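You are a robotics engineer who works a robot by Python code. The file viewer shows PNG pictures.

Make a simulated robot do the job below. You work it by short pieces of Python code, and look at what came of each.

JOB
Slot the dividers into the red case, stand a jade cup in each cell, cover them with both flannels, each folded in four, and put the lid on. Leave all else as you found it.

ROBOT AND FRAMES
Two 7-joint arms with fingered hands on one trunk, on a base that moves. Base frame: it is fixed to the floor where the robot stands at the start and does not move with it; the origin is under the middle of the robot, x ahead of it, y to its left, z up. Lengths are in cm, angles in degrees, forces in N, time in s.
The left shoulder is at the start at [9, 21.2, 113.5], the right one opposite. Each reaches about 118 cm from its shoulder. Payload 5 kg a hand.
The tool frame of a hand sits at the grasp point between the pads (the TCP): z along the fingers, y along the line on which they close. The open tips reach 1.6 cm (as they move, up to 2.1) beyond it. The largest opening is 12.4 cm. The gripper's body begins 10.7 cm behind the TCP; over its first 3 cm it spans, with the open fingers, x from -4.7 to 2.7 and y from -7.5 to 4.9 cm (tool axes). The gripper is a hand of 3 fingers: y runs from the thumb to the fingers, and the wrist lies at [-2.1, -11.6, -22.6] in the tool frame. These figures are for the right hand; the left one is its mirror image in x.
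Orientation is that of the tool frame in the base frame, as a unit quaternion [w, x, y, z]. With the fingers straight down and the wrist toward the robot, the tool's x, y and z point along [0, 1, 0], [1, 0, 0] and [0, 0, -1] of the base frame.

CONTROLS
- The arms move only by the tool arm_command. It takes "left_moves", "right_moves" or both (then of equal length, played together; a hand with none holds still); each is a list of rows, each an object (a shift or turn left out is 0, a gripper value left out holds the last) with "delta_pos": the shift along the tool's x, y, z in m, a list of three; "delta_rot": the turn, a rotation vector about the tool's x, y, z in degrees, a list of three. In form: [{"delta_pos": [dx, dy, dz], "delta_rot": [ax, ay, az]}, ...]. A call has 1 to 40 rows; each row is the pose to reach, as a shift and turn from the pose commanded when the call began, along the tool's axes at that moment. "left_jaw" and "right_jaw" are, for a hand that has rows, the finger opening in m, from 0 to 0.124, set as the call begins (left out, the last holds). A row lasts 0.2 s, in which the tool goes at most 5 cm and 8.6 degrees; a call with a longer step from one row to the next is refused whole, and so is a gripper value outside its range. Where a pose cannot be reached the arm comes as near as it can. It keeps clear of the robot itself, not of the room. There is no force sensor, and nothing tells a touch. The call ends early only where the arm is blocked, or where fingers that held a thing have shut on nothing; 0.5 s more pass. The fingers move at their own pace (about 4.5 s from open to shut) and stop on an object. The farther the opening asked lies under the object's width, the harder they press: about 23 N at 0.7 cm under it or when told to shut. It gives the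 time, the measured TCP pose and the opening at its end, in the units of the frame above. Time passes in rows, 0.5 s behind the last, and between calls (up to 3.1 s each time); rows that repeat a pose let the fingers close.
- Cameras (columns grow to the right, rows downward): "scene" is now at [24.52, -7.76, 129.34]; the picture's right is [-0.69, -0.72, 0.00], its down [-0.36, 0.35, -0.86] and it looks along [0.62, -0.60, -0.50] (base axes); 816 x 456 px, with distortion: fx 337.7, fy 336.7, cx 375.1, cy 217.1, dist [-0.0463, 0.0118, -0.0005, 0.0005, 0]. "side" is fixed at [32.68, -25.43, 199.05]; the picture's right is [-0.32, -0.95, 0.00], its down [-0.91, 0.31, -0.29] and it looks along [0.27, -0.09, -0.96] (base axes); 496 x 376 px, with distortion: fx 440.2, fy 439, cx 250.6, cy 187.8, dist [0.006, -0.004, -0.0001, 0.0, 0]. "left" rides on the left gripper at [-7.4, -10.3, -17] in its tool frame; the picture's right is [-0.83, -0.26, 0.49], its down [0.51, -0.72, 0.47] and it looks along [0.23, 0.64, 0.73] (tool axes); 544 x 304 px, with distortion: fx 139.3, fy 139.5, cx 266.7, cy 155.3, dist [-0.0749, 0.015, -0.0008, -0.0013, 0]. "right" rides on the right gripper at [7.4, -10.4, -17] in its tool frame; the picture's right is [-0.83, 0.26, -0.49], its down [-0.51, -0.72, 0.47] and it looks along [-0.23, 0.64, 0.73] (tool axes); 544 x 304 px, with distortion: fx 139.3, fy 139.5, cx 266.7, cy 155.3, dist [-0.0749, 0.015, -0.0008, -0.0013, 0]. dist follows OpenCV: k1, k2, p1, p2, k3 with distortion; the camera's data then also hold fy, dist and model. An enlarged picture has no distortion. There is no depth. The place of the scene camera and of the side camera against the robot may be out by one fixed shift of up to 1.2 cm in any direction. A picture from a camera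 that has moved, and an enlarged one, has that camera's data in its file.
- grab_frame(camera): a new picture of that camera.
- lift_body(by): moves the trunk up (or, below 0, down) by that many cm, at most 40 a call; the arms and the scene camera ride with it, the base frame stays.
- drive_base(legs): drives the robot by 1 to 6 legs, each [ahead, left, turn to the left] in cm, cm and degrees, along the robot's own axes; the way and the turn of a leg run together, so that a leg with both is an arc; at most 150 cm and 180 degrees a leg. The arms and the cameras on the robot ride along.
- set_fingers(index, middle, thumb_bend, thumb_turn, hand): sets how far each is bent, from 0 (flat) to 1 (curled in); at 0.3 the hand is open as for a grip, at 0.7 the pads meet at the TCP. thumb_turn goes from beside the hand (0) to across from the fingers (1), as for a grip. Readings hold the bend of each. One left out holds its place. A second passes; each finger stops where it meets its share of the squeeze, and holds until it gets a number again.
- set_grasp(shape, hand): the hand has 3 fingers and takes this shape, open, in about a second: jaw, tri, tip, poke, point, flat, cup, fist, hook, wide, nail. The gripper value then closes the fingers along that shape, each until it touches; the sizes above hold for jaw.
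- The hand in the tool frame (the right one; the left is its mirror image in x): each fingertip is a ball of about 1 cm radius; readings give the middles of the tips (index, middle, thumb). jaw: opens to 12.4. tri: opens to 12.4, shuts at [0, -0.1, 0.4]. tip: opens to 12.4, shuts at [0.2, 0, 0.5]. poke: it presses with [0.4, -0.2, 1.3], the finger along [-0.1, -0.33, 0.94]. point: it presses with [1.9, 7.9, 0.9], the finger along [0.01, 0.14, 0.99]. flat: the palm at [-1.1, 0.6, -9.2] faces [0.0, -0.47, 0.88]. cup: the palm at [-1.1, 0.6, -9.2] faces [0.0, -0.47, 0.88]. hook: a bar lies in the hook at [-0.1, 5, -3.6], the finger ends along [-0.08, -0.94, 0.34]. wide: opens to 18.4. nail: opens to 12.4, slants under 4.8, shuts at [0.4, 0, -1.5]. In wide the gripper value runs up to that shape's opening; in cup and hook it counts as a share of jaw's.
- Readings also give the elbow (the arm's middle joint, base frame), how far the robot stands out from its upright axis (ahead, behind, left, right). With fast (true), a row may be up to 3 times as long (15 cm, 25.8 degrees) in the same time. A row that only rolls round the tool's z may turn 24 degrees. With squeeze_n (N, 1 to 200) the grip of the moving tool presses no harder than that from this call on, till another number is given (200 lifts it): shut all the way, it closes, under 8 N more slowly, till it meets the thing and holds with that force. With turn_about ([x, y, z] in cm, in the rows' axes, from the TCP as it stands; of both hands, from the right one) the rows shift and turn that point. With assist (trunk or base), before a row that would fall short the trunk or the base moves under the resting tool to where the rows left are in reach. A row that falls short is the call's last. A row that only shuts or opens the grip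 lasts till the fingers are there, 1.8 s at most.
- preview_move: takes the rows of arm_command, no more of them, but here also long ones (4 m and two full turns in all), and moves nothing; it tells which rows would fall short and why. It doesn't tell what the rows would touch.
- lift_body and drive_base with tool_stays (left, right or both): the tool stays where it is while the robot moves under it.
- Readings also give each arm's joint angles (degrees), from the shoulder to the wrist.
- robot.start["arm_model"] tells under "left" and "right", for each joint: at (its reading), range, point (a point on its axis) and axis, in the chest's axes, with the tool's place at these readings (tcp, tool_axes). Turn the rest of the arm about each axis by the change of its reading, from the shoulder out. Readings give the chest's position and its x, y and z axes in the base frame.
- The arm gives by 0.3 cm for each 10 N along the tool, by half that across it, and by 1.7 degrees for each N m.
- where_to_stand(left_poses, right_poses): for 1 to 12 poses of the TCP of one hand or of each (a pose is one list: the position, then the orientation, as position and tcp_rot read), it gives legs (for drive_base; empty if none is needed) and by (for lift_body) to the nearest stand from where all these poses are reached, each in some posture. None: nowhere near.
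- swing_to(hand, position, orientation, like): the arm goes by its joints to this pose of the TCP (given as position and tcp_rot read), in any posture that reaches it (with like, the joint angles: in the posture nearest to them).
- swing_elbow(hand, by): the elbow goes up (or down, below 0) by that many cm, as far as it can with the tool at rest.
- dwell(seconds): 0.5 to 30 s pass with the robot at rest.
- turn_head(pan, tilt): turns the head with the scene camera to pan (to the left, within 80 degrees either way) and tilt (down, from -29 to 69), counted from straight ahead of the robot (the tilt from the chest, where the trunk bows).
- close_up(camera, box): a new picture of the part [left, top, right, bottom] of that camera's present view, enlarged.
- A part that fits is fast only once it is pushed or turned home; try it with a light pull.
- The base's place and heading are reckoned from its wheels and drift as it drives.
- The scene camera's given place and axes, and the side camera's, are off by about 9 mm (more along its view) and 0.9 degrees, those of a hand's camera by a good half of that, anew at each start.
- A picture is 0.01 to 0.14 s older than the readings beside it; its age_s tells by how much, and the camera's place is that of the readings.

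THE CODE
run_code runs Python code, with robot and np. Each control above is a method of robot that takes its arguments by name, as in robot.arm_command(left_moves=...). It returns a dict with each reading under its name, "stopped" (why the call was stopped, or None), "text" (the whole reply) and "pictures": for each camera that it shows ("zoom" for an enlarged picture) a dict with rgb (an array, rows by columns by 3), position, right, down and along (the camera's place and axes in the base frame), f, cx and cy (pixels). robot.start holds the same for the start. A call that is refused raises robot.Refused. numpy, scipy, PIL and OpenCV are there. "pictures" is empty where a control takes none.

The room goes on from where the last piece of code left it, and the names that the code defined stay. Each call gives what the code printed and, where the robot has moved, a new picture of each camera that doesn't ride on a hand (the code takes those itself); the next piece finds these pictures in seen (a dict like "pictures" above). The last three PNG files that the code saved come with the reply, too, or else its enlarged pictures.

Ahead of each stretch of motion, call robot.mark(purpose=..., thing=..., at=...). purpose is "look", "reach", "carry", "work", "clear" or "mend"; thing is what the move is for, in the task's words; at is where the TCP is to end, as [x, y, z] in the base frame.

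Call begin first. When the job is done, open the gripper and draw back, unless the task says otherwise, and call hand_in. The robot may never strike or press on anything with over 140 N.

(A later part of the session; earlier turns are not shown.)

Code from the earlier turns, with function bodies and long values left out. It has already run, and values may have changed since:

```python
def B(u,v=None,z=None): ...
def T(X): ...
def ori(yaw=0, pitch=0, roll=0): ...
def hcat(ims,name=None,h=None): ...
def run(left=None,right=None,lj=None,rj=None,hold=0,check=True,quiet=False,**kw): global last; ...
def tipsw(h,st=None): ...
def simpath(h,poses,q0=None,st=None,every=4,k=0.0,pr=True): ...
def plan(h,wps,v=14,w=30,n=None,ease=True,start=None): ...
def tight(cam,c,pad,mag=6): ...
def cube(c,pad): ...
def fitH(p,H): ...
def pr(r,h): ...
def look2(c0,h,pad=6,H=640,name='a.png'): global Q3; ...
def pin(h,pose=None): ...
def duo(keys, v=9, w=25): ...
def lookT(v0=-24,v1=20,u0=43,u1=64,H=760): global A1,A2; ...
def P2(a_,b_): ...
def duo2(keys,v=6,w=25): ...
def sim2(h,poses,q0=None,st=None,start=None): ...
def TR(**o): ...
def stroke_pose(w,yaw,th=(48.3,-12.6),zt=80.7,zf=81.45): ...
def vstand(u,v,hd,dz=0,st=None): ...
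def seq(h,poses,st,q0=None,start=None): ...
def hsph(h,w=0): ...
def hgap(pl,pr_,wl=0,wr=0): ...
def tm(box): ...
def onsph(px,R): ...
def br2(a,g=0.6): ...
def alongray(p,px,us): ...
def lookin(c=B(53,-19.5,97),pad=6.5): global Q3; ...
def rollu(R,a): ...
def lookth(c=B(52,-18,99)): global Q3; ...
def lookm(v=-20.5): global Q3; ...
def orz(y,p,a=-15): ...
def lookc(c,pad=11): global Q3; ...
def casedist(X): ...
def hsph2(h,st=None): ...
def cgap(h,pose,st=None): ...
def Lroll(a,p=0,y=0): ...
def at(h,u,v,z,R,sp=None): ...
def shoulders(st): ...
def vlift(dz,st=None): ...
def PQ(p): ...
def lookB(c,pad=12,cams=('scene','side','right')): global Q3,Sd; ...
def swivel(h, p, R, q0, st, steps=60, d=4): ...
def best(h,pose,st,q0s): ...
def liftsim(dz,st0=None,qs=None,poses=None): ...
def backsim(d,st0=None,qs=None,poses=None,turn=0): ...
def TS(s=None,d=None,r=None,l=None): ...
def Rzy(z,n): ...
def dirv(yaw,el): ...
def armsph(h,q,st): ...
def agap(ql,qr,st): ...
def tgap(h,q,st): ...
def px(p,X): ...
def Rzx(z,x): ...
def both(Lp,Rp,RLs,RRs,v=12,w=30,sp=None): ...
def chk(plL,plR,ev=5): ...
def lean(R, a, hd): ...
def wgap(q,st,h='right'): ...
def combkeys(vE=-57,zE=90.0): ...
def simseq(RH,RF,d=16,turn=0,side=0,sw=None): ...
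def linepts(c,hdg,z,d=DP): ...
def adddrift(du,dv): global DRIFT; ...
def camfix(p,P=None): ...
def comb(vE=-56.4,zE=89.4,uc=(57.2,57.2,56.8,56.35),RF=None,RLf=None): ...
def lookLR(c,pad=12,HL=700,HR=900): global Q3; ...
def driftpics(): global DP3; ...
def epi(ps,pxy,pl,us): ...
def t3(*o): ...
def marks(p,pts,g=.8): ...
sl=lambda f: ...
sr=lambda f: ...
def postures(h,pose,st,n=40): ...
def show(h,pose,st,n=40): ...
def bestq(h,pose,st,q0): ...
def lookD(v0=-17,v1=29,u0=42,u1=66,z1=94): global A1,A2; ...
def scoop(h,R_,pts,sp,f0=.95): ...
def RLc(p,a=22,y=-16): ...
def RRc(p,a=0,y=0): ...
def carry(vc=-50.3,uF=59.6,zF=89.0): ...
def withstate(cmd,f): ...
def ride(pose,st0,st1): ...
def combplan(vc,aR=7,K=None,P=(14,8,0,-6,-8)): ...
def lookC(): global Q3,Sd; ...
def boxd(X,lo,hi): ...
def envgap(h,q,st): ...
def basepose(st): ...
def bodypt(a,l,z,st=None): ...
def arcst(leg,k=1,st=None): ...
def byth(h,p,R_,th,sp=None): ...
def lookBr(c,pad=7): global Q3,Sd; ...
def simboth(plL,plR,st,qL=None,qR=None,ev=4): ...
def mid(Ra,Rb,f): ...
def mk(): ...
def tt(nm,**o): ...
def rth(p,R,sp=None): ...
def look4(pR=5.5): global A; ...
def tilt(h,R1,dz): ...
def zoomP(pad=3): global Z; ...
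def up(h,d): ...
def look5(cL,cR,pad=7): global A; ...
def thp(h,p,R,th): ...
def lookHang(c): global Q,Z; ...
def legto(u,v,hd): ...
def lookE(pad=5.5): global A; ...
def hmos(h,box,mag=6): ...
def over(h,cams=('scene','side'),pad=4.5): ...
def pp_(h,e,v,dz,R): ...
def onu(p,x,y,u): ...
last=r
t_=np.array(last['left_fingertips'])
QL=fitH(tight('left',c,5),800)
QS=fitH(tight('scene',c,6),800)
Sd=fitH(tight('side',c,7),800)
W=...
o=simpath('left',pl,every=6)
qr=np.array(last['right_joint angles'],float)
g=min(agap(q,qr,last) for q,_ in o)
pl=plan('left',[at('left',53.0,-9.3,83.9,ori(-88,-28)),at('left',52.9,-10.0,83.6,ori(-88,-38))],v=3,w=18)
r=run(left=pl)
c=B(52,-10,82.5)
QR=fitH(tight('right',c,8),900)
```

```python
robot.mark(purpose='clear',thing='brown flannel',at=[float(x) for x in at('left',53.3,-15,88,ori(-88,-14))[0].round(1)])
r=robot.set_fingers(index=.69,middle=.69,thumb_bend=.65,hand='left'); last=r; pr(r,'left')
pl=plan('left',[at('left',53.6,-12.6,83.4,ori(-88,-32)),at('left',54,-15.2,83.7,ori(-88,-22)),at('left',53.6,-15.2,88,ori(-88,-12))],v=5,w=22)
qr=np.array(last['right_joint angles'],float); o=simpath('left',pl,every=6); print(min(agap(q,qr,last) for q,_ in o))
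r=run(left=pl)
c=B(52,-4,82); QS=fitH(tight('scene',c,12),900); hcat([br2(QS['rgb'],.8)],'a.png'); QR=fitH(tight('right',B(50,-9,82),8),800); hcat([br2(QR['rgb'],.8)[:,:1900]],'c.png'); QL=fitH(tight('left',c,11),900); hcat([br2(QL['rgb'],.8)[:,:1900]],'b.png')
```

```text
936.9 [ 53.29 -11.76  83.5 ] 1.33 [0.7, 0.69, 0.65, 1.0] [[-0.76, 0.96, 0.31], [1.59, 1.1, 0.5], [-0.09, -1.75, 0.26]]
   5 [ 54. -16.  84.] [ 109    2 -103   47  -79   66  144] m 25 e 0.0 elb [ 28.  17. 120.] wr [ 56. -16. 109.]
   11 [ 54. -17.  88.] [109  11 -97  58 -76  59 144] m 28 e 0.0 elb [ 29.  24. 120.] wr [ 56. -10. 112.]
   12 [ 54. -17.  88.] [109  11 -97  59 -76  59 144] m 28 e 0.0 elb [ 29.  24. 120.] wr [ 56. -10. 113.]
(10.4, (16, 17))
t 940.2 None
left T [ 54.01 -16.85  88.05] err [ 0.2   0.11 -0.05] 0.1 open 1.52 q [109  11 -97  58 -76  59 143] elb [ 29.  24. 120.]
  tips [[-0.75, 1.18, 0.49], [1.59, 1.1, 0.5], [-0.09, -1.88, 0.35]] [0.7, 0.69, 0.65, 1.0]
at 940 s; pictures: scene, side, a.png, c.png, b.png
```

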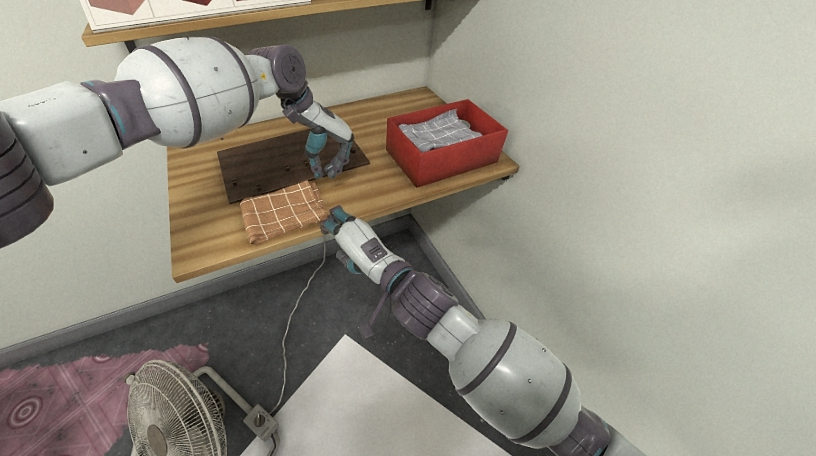

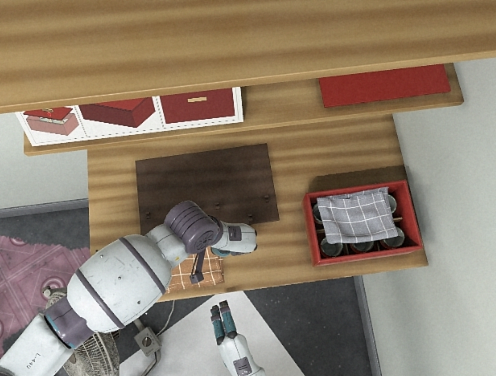

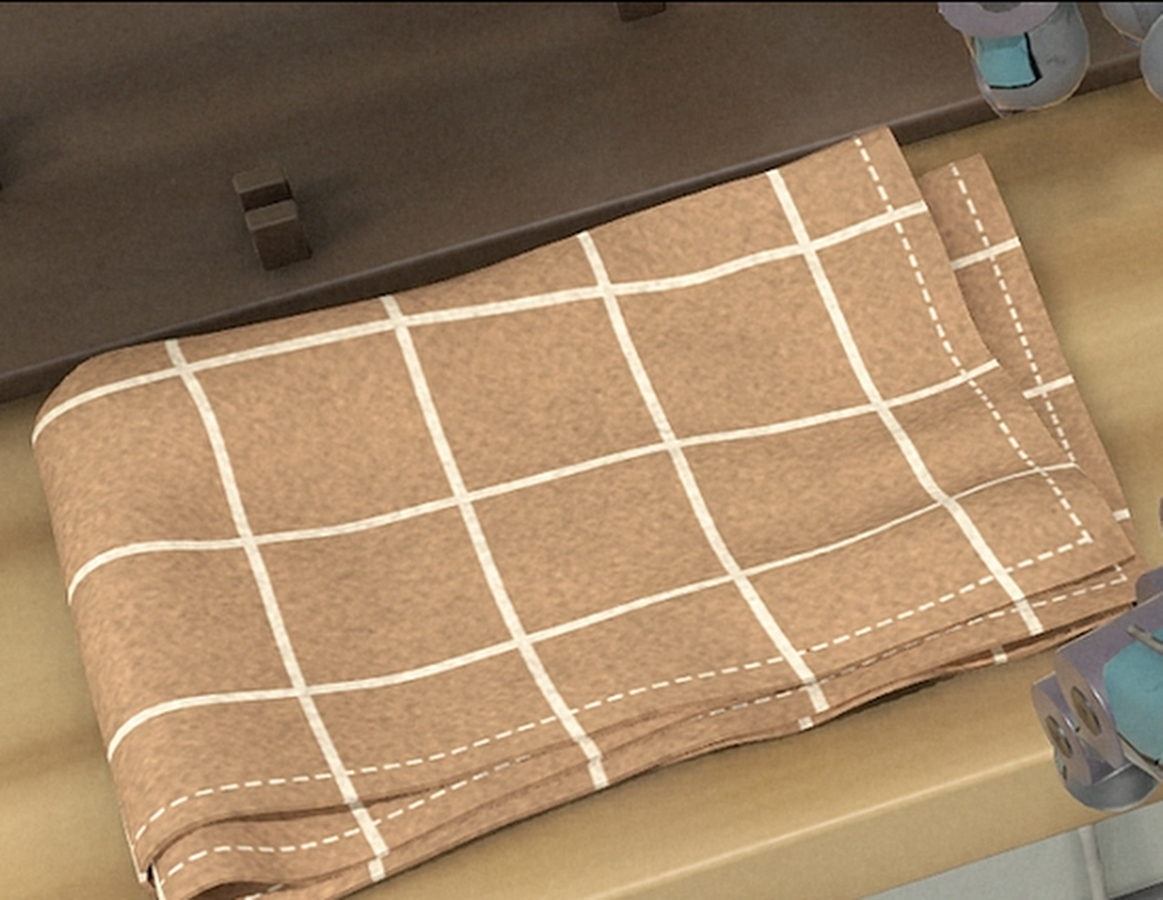

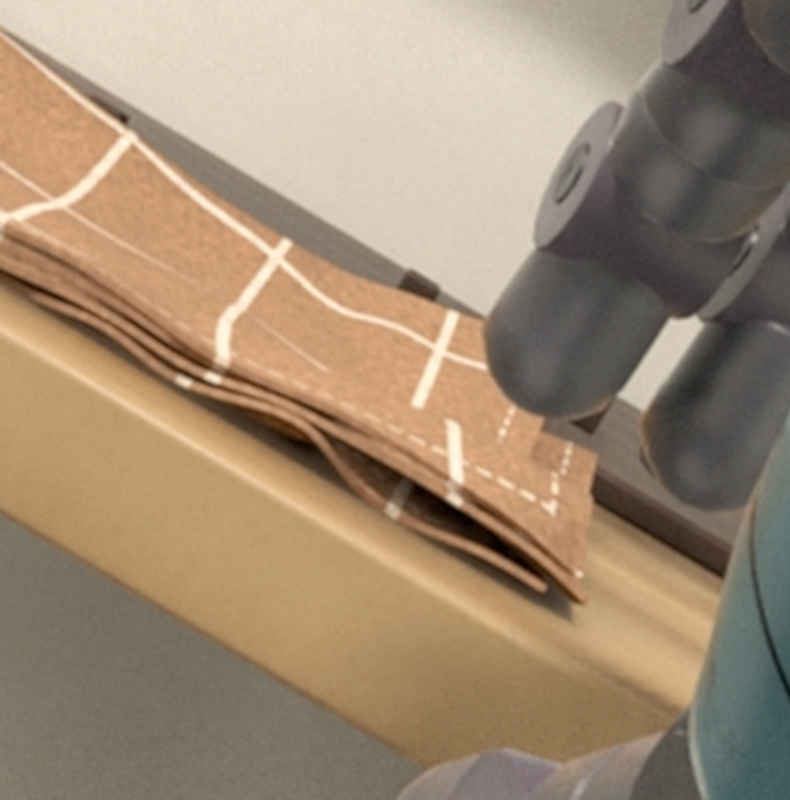

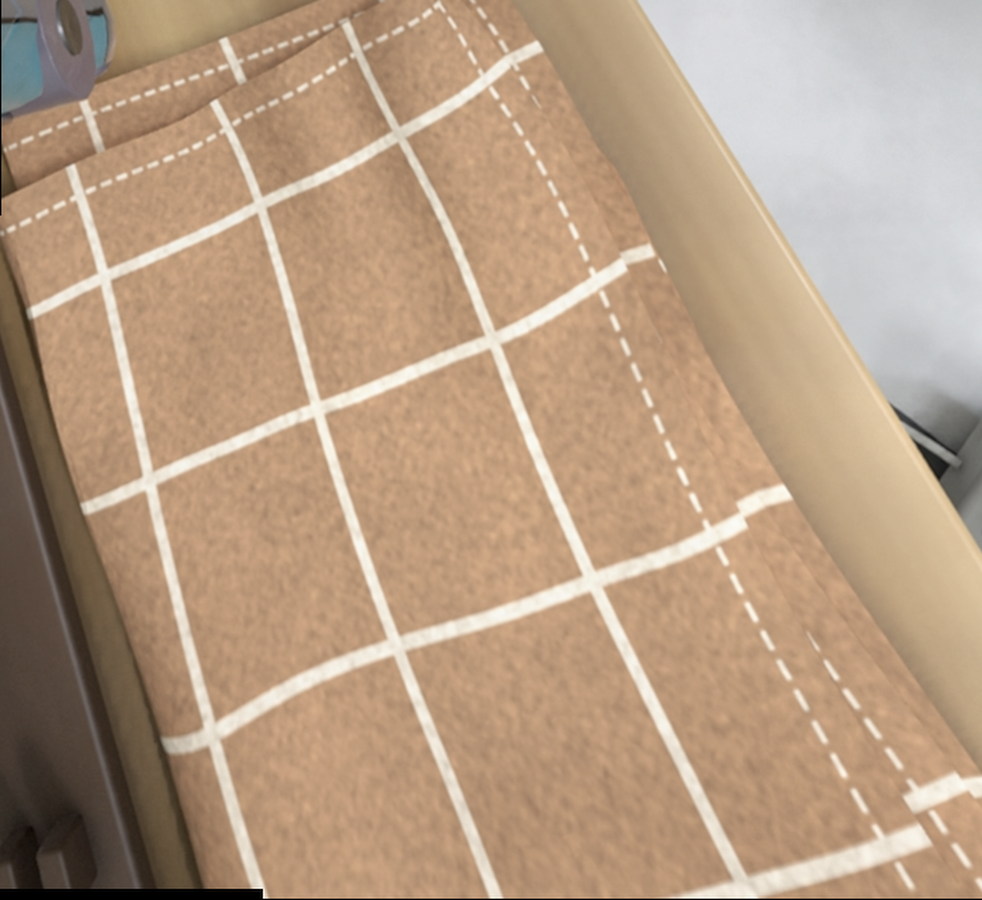

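```python
RS=ori(-85,0); RS2=ori(-88.5,0)
pl=plan('left',[at('left',53,-7.5,87.7,ori(-86,-6)),at('left',52.9,-2.9,85,RS),at('left',52.9,-2.9,81.95,RS,4)],v=7,w=22)
simpath('left',pl,every=8)
robot.mark(purpose='work',thing='brown flannel, slide to the edge',at=[float(x) for x in at('left',47.9,-2.9,81.95,RS2)[0].round(1)])
r=run(left=pl,lj=7.4)
print(T(tipsw('left')))
if last['left_opening']>6.5:
    r=run(left=plan('left',[at('left',47.9,-2.9,81.95,RS2)],v=4.5))
c=B(47,-3,81); QS=fitH(tight('scene',c,12),900); hcat([br2(QS['rgb'],.8)],'a.png'); QR=fitH(tight('right',B(43,-8,81),7),800); hcat([br2(QR['rgb'],.8)[:,:1900]],'c.png'); QL=fitH(tight('left',B(44,-3,81),11),900); hcat([br2(QL['rgb'],.8)[:,:1900]],'b.png')
```

```text
7 [53. -8. 87.] [107  26 -95  73 -76  52 143] m 29 e 0.0 elb [ 28.  37. 119.] wr [ 55.   2. 111.]
   15 [53. -5. 82.] [101  29 -93  73 -74  47 136] m 36 e 0.0 elb [ 26.  40. 115.] wr [ 54.   7. 105.]
t 943.7 None
left T [53.32 -4.59 82.26] err [0.2  0.03 0.15] 0.3 open 7.11 q [102  29 -93  73 -74  47 136] elb [ 26.  40. 115.]
  tips [[-0.82, 4.54, 0.48], [1.59, 4.55, 0.51], [0.05, -4.81, 0.28]] [0.46, 0.46, 0.48, 1.0]
[[52.71 -7.77 81.83]
 [55.11 -7.56 81.81]
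 [52.74  1.62 82.  ]]
t 945.8 None
left T [48.34 -4.67 82.24] err [ 0.23 -0.05  0.13] 0.6 open 7.31 q [102  33 -95  82 -76  45 139] elb [ 25.  42. 116.]
  tips [[-0.95, 4.6, 0.53], [1.66, 4.7, 0.48], [0.05, -4.81, 0.28]] [0.47, 0.46, 0.47, 1.0]
at 946 s; pictures: scene, side, a.png, c.png, b.png
```

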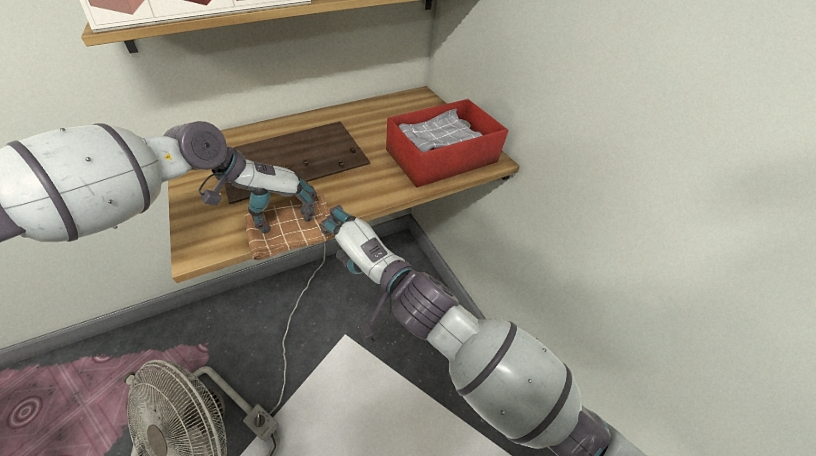

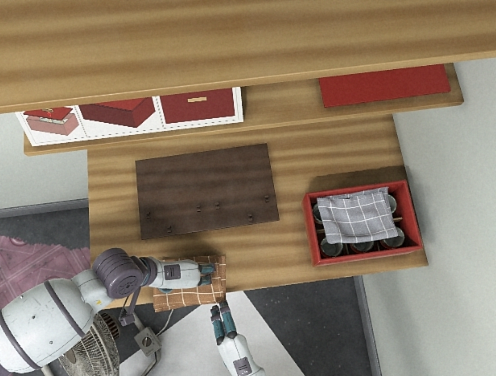

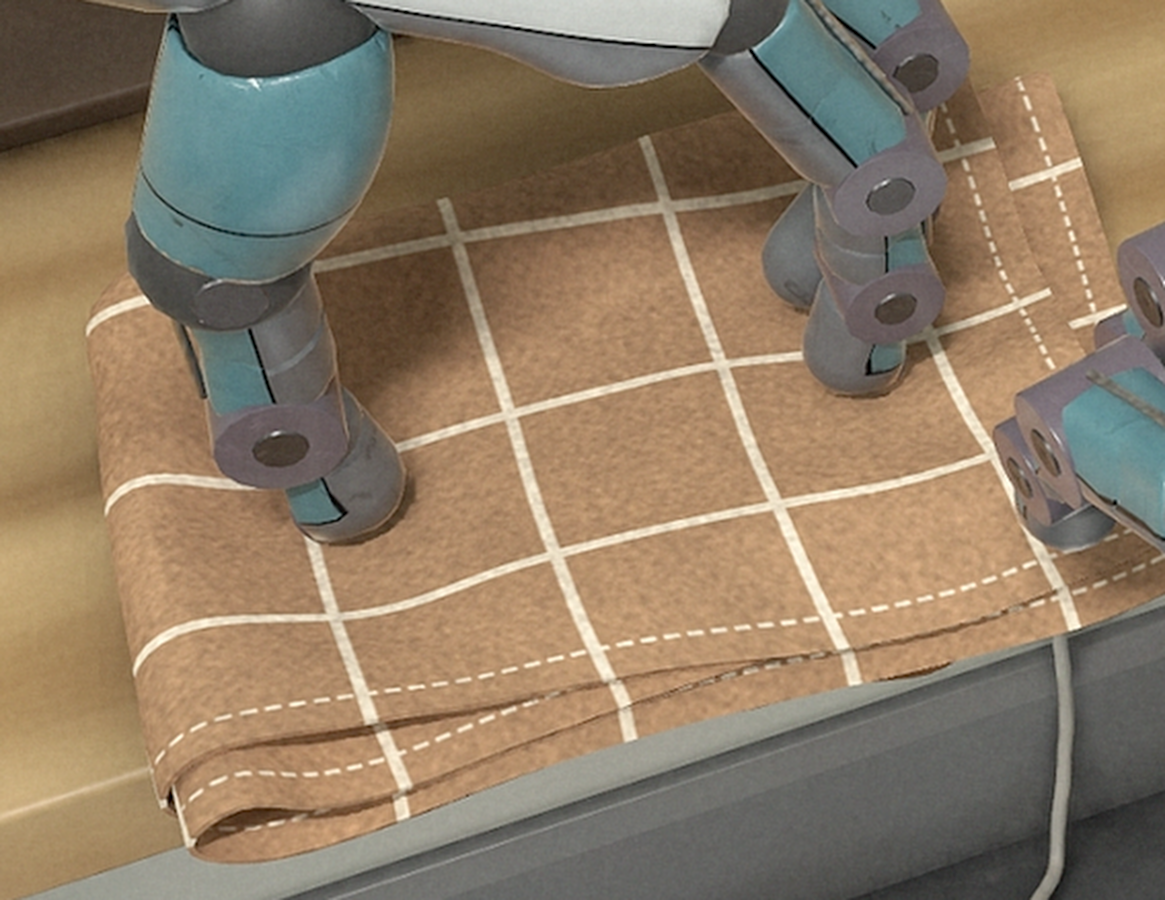

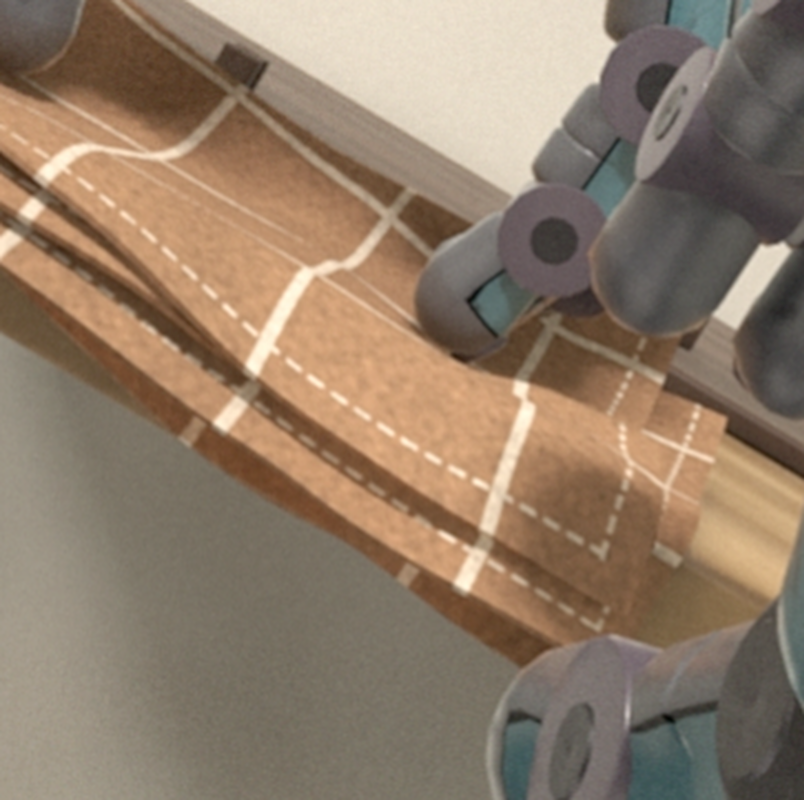

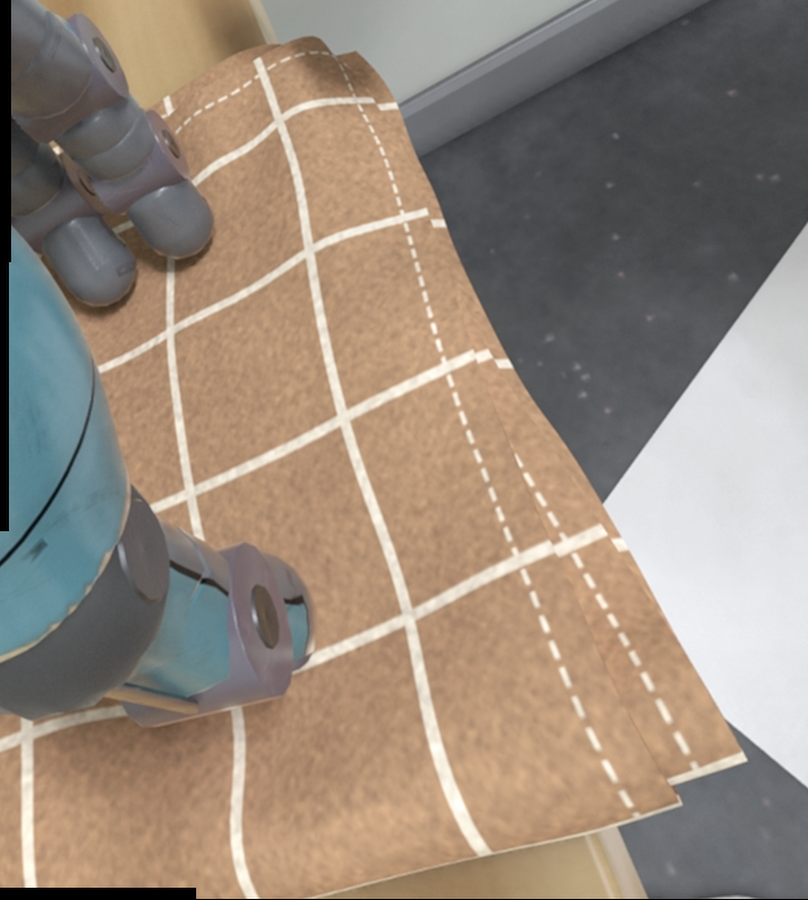

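```python
for _ in range(3): robot.grab_frame(camera='side')
Sd=fitH(tight('side',B(44,-3.5,81),12),900); hcat([br2(Sd['rgb'],.8)],'a.png')
for nm,a_,b_ in (('L9 2nd',(1076,630),(462,590)),('L8 2nd',(855,684),(221,430)),('L1 top',(1058,590),(484,537)),('L2 top',(843,650),(252,372)),('L7 2nd',(631,740),(0,250))): print(nm,*t3((QS,a_),(QR,b_)))
for nm,a_,b_ in (('L4 top',(376,722),(557,548)),('L4 3rd',(396,783),(605,530)),('L6 2nd',(405,820),(624,546)),('L3 top',(612,680),(475,355)),('L7 2nd',(631,740),(512,364))): print(nm,*t3((QS,a_),(QL,b_)))
print(onu(QR,401,584,42.3),onu(QR,401,584,42.8),onu(QR,186,444,42.3),T(tipsw('right')).round(1))
```

```text
L9 2nd [41.3 -9.8 79.3] [0.01, 0.01]
L8 2nd [41.8 -5.7 79.4] [0.01, 0.01]
L1 top [41.8 -9.7 80. ] [0.01, 0.01]
L2 top [41.9 -5.6 80.3] [0.01, 0.01]
L7 2nd [41.8 -1.6 79.9] [0.06, 0.06]
L4 top [42.5  2.5 81.8] [0.06, 0.06]
L4 3rd [41.7  2.4 81.1] [0.02, 0.02]
L6 2nd [41.6  2.6 80.1] [0.01, 0.01]
L3 top [42.4 -1.5 81. ] [0.03, 0.03]
L7 2nd [41.9 -1.5 79.8] [0.03, 0.03]
[42.3 -9.  78.7] [42.8 -9.1 78.5] [42.3 -5.3 78.8] [[ 39.8  -9.7  84.9]
 [ 40.2 -12.   84.8]
 [ 35.7 -11.4  80.2]]
at 946 s; pictures: a.png
```

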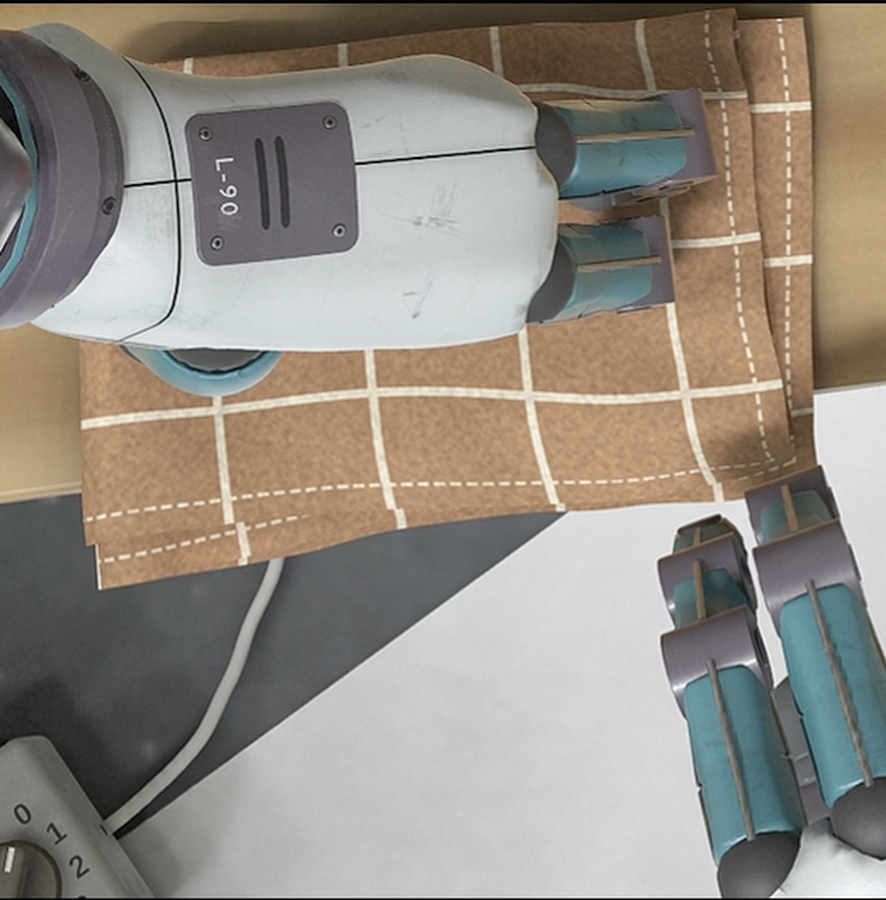

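```python
pls=plan('left',[at('left',47.1,-2.9,81.95,RS2)],v=2.5)
RCR=ori(12,70)
pl=plan('right',scoop('right',RCR,[(38.8,-9.4,76.4),(43.0,-8.8,76.4),(42.7,-8.8,77.4),(42.2,-8.8,78.0),(41.95,-8.8,78.6)],(8,5,3,3,3)),w=25)
o=simpath('right',pl,every=6); ql=simpath('left',pls,pr=False)[-1][0]; g=min(agap(ql,q,last) for q,_ in o); print(g)
if g[0]>0.3:
    robot.mark(purpose='reach',thing='folded brown flannel',at=[float(x) for x in pl[-1][0].round(1)])
    r=run(left=pls,right=pl)
    c=B(43,-8.5,80.5); QS=fitH(tight('scene',c,7),800); hcat([br2(QS['rgb'],.8)],'a.png'); QR=fitH(tight('right',c,6),800); hcat([br2(QR['rgb'],.7)],'c.png'); QL=fitH(tight('left',c,7),800); hcat([br2(QL['rgb'],.8)[:,:1900]],'b.png'); print(T(tipsw('right')).round(1))
```

```text
[array([39.7, -9.2, 79.1]), array([43.9, -8.6, 79.1]), array([43.6, -8.6, 80.1]), array([43.1, -8.6, 80.7]), array([42.9, -8.6, 81.3])]
   5 [ 41. -11.  80.] [ 19   7 -11 101 -25  15  32] m 30 e 0.0 elb [-28. -21.  78.] wr [ 17. -18.  77.]
   11 [ 44. -11.  81.] [ 22   6 -12  99 -25  15  32] m 29 e 0.0 elb [-25. -21.  78.] wr [ 19. -18.  78.]
   14 [ 43. -11.  82.] [ 22   7 -12 101 -25  14  33] m 30 e 0.0 elb [-25. -21.  78.] wr [ 19. -18.  79.]
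(0.4, (16, 16))
t 949.3 None
left T [47.59 -4.6  82.25] err [0.28 0.03 0.14] 0.6 open 7.32 q [102  33 -95  83 -77  45 140] elb [ 25.  43. 116.]
  tips [[-0.95, 4.6, 0.53], [1.66, 4.7, 0.48], [0.05, -4.81, 0.28]] [0.46, 0.46, 0.47, 1.0]
right T [ 43.1  -10.61  81.95] err [-0.01 -0.08 -0.02] 0.2 open 4.37 q [ 22   7 -12 101 -24  14  31] elb [-25. -21.  78.]
  tips [[0.78, 3.18, 0.48], [-1.63, 3.22, 0.53], [-0.07, -3.26, 0.29]] [0.55, 0.55, 0.56, 1.0]
[[ 44.1  -7.6  84.5]
 [ 44.7 -10.   84.5]
 [ 42.   -9.   78.5]]
at 949 s; pictures: scene, side, a.png, c.png, b.png
```

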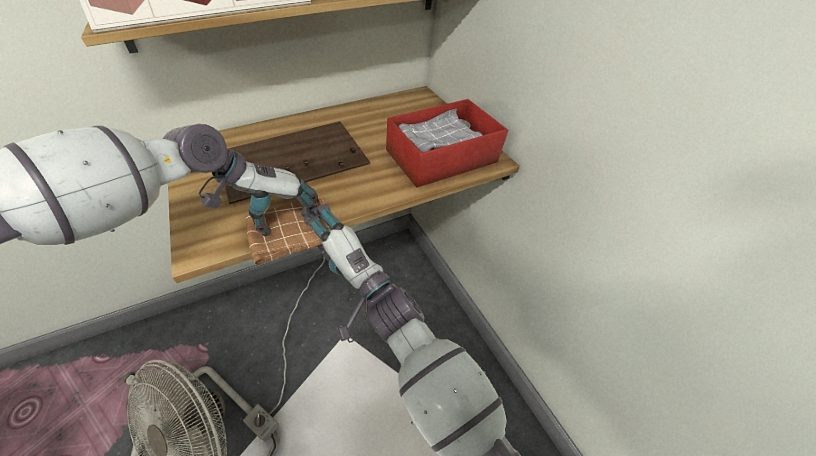

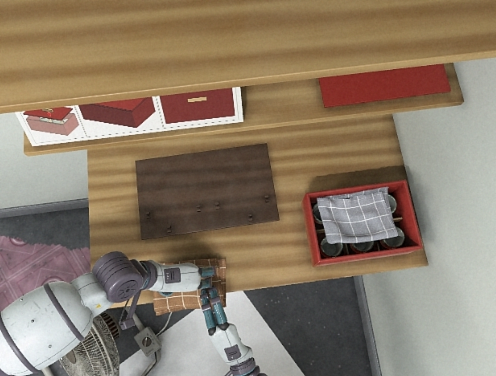

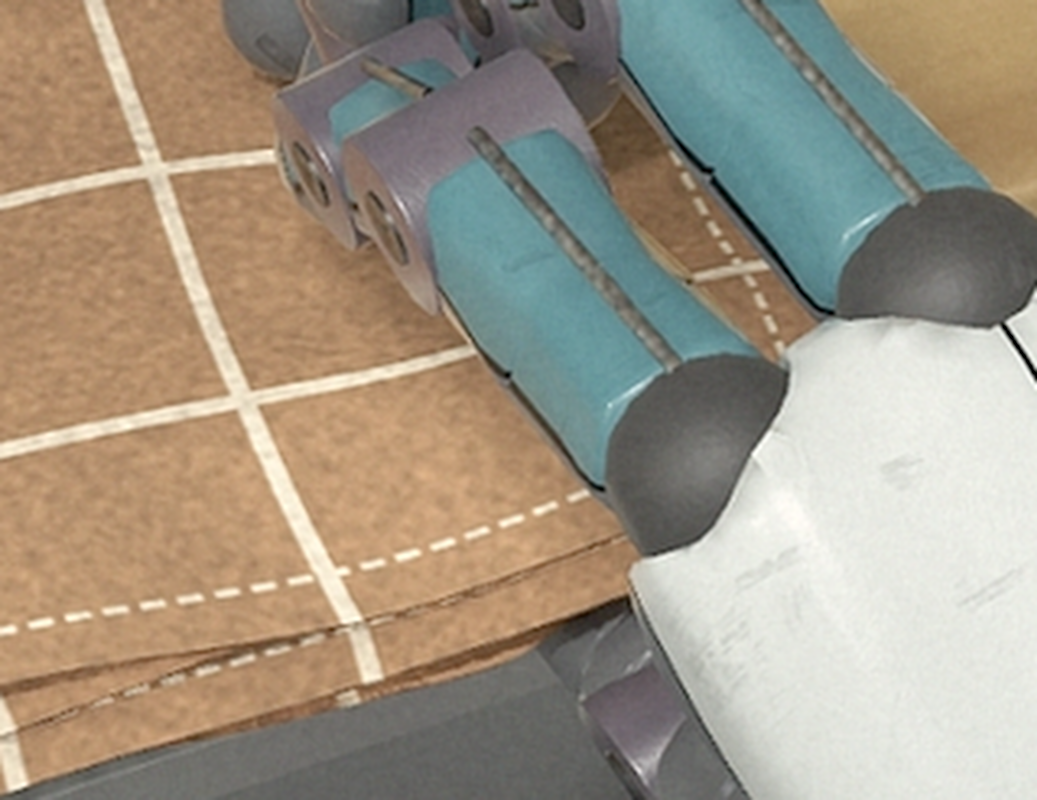

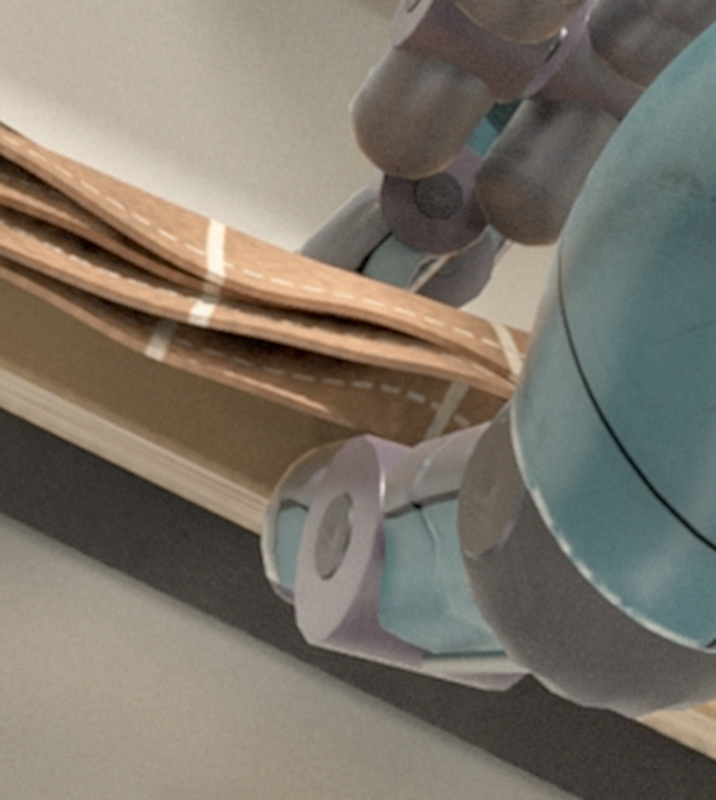

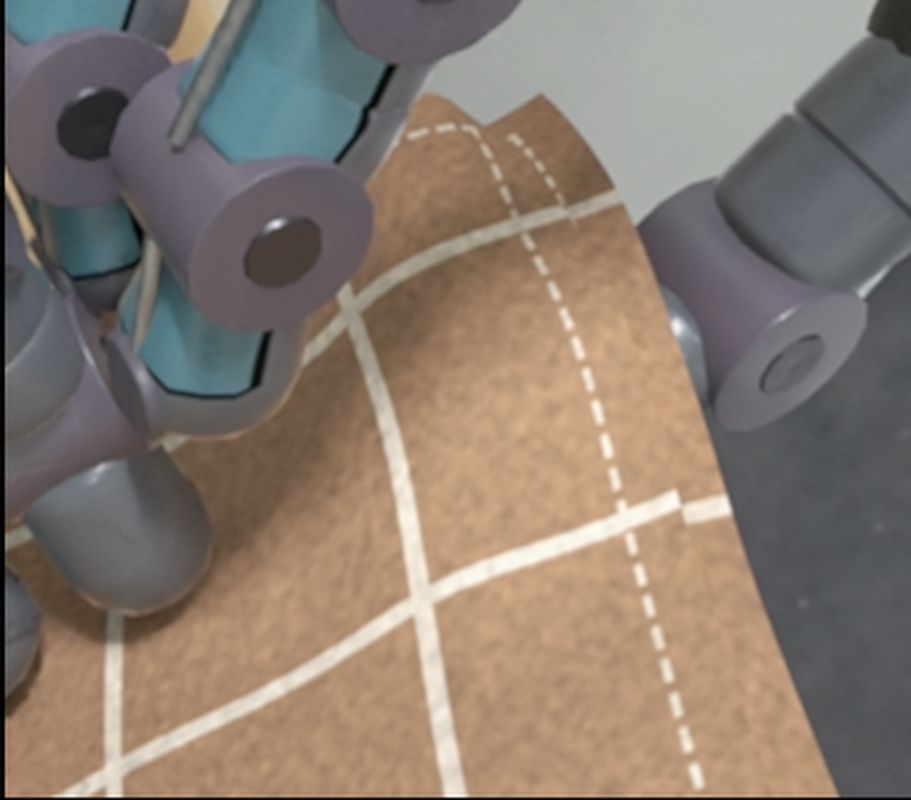

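```python
r=robot.set_fingers(index=.76,middle=.74,thumb_bend=.73,hand='right'); last=r; pr(r,'right')
t_=np.array(last['right_fingertips']); print(np.linalg.norm(t_[:2]-t_[2],axis=1),pin('right'))
RCL=ori(-26,68); qr=np.array(last['right_joint angles'],float)
W=[((47.4,-2.3,85),RS2,6),((44,2,89),ori(-86,32)),((38.2,5,86),ori(-72,64)),((37.5,5.9,80.0),RCL)]
plA=plan('left',[at('left',*w[0],*w[1:]) for w in W],v=12,w=38)
o=simpath('left',plA,every=5); g=[agap(q,qr,last)[0] for q,_ in o]; print(g,min(tgap('left',q,last) for q,_ in o[3:]))
if min(g)>0.3 and last['right_opening']>0.55:
    robot.mark(purpose='reach',thing='folded brown flannel',at=[float(x) for x in at('left',43.3,3.3,81.4,RCL)[0].round(1)])
    r=run(left=plA[:4],quiet=True)
    r=run(left=plA[4:],lj=4.2)
    c=B(42.5,2.5,80.3); QS=fitH(tight('scene',B(43,-2,81),10),900); hcat([br2(QS['rgb'],.8)],'a.png'); QL=fitH(tight('left',c,6),800); hcat([br2(QL['rgb'],.7)],'b.png'); QR=fitH(tight('right',B(43,-8,81),5),800); hcat([br2(QR['rgb'],.7)],'c.png'); print(T(tipsw('left')).round(1))
```

```text
950.5 [ 43.   -10.54  81.96] 0.68 [0.71, 0.72, 0.7, 1.0] [[0.77, 1.09, 0.07], [-1.6, 0.72, -0.03], [0.21, -1.08, 0.47]]
[2.28 2.6 ] [42.88 -8.61 81.32]
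   4 [47. -3. 87.] [100  39 -90  88 -71  43 135] m 37 e 0.0 elb [ 23.  47. 115.] wr [ 49.  12. 107.]
   9 [41.  2. 89.] [ 65  51 -58  99 -37  31  92] m 45 e 0.0 elb [  8.  57. 102.] wr [39. 26. 96.]
   14 [38.  4. 84.] [ 26  35 -24 106 -22  21  55] m 38 e 0.0 elb [-11.  51.  86.] wr [25. 26. 83.]
   19 [38.  5. 80.] [ 11   6  -9 109 -29  14  34] m 29 e 0.0 elb [-26.  31.  79.] wr [16. 17. 78.]
[1.8, 1.6, 1.6, 1.9, 2.8, 4.3, 6.0, 6.9, 7.4, 7.9, 8.5, 9.2, 9.7, 9.9, 10.2, 10.5, 10.9, 11.4, 10.3, 9.8] 3.4
t 955.7 None
left T [37.75  4.55 80.25] err [ 0.12  0.04 -0.07] 0.2 open 4.32 q [ 11   7 -10 108 -21  13  26] elb [-26.  32.  79.]
  tips [[-0.93, 3.08, 0.45], [1.48, 3.11, 0.55], [0.02, -3.13, 0.31]] [0.56, 0.57, 0.56, 1.0]
[[38.6  4.5 83. ]
 [39.7  6.6 83. ]
 [36.8  6.4 77.3]]
at 956 s; pictures: scene, side, a.png, b.png, c.png
```

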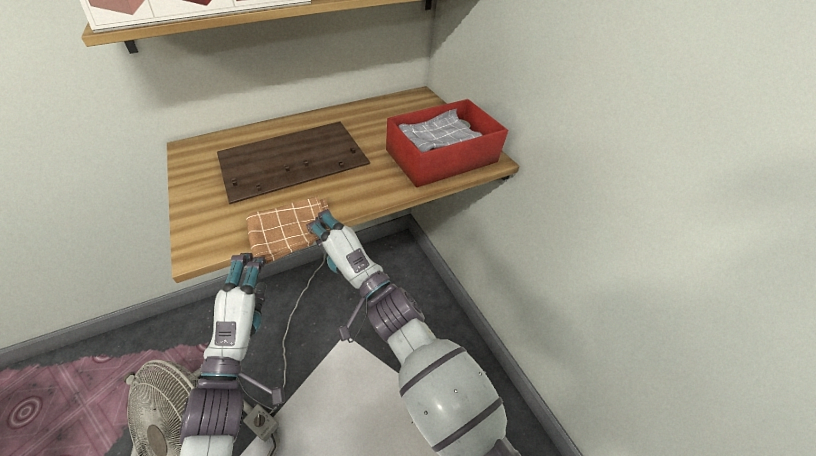

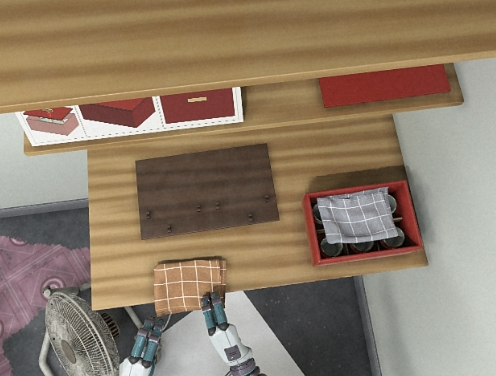

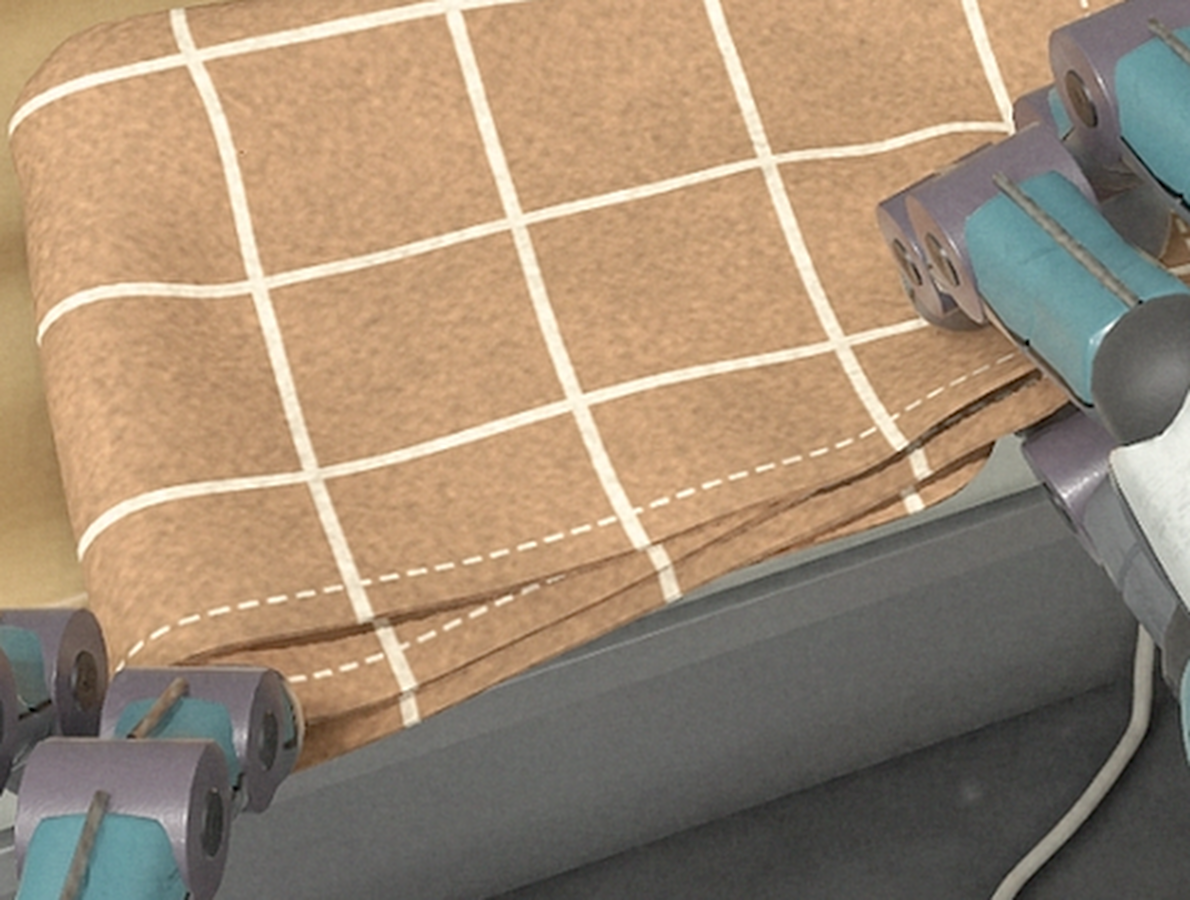

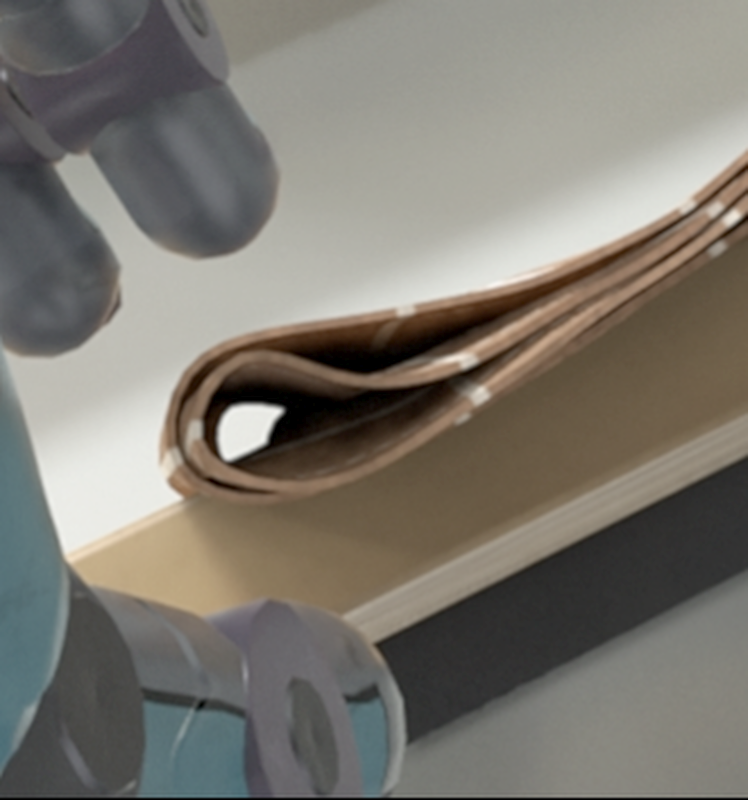

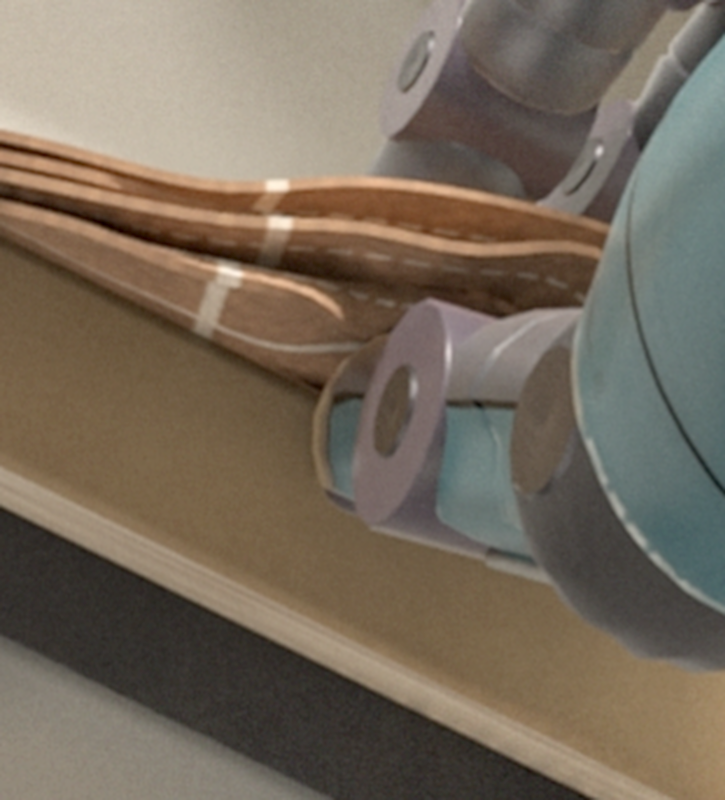

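```python
print(t3((QS,(366,622)),(QL,(405,312))),t3((QS,(411,722)),(QL,(479,395))))
pl=plan('left',scoop('left',RCL,[(42.9,3.35,77.5),(42.9,3.35,78.1),(42.55,3.5,78.8)],(6,3,3),f0=1.0))
r=run(left=pl); print(T(tipsw('left')).round(1))
c=B(42.5,3,80.3); QL=fitH(tight('left',c,5),700); Q0=br2(QL['rgb'],.7)
r=robot.set_fingers(index=.76,middle=.74,thumb_bend=.73,hand='left'); last=r; pr(r,'left')
QS=fitH(tight('scene',B(46,-3,81),12),900); hcat([br2(QS['rgb'],.8)],'a.png'); QL=fitH(tight('left',B(42.5,2,81),5),700); hcat([Q0,br2(QL['rgb'],.7)],'b.png')
print(pin('left'),pin('right'))
```

```text
(array([41.7,  2.4, 80.9]), [0.02, 0.02]) (array([40.8,  2.2, 79.5]), [0.03, 0.03])
[array([43.8,  2.9, 80.2]), array([43.8,  2.9, 80.8]), array([43.4,  3.1, 81.5])]
t 958.4 None
left T [43.67  1.64 81.74] err [ 0.14 -0.04 -0.04] 0.4 open 4.32 q [ 19   6 -12 104 -21  10  26] elb [-20.  30.  78.]
  tips [[-0.93, 3.08, 0.45], [1.48, 3.11, 0.55], [0.02, -3.13, 0.31]] [0.56, 0.57, 0.56, 1.0]
[[44.5  1.5 84.5]
 [45.6  3.7 84.5]
 [42.7  3.5 78.8]]
959.7 [43.34  1.62 81.71] 0.7 [0.72, 0.72, 0.7, 1.0] [[-0.84, 0.76, -0.08], [1.48, 0.42, -0.09], [-0.21, -1.21, 0.38]]
[43.4   3.06 81.47] [42.88 -8.61 81.32]
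at 960 s; pictures: scene, side, a.png, b.png
```

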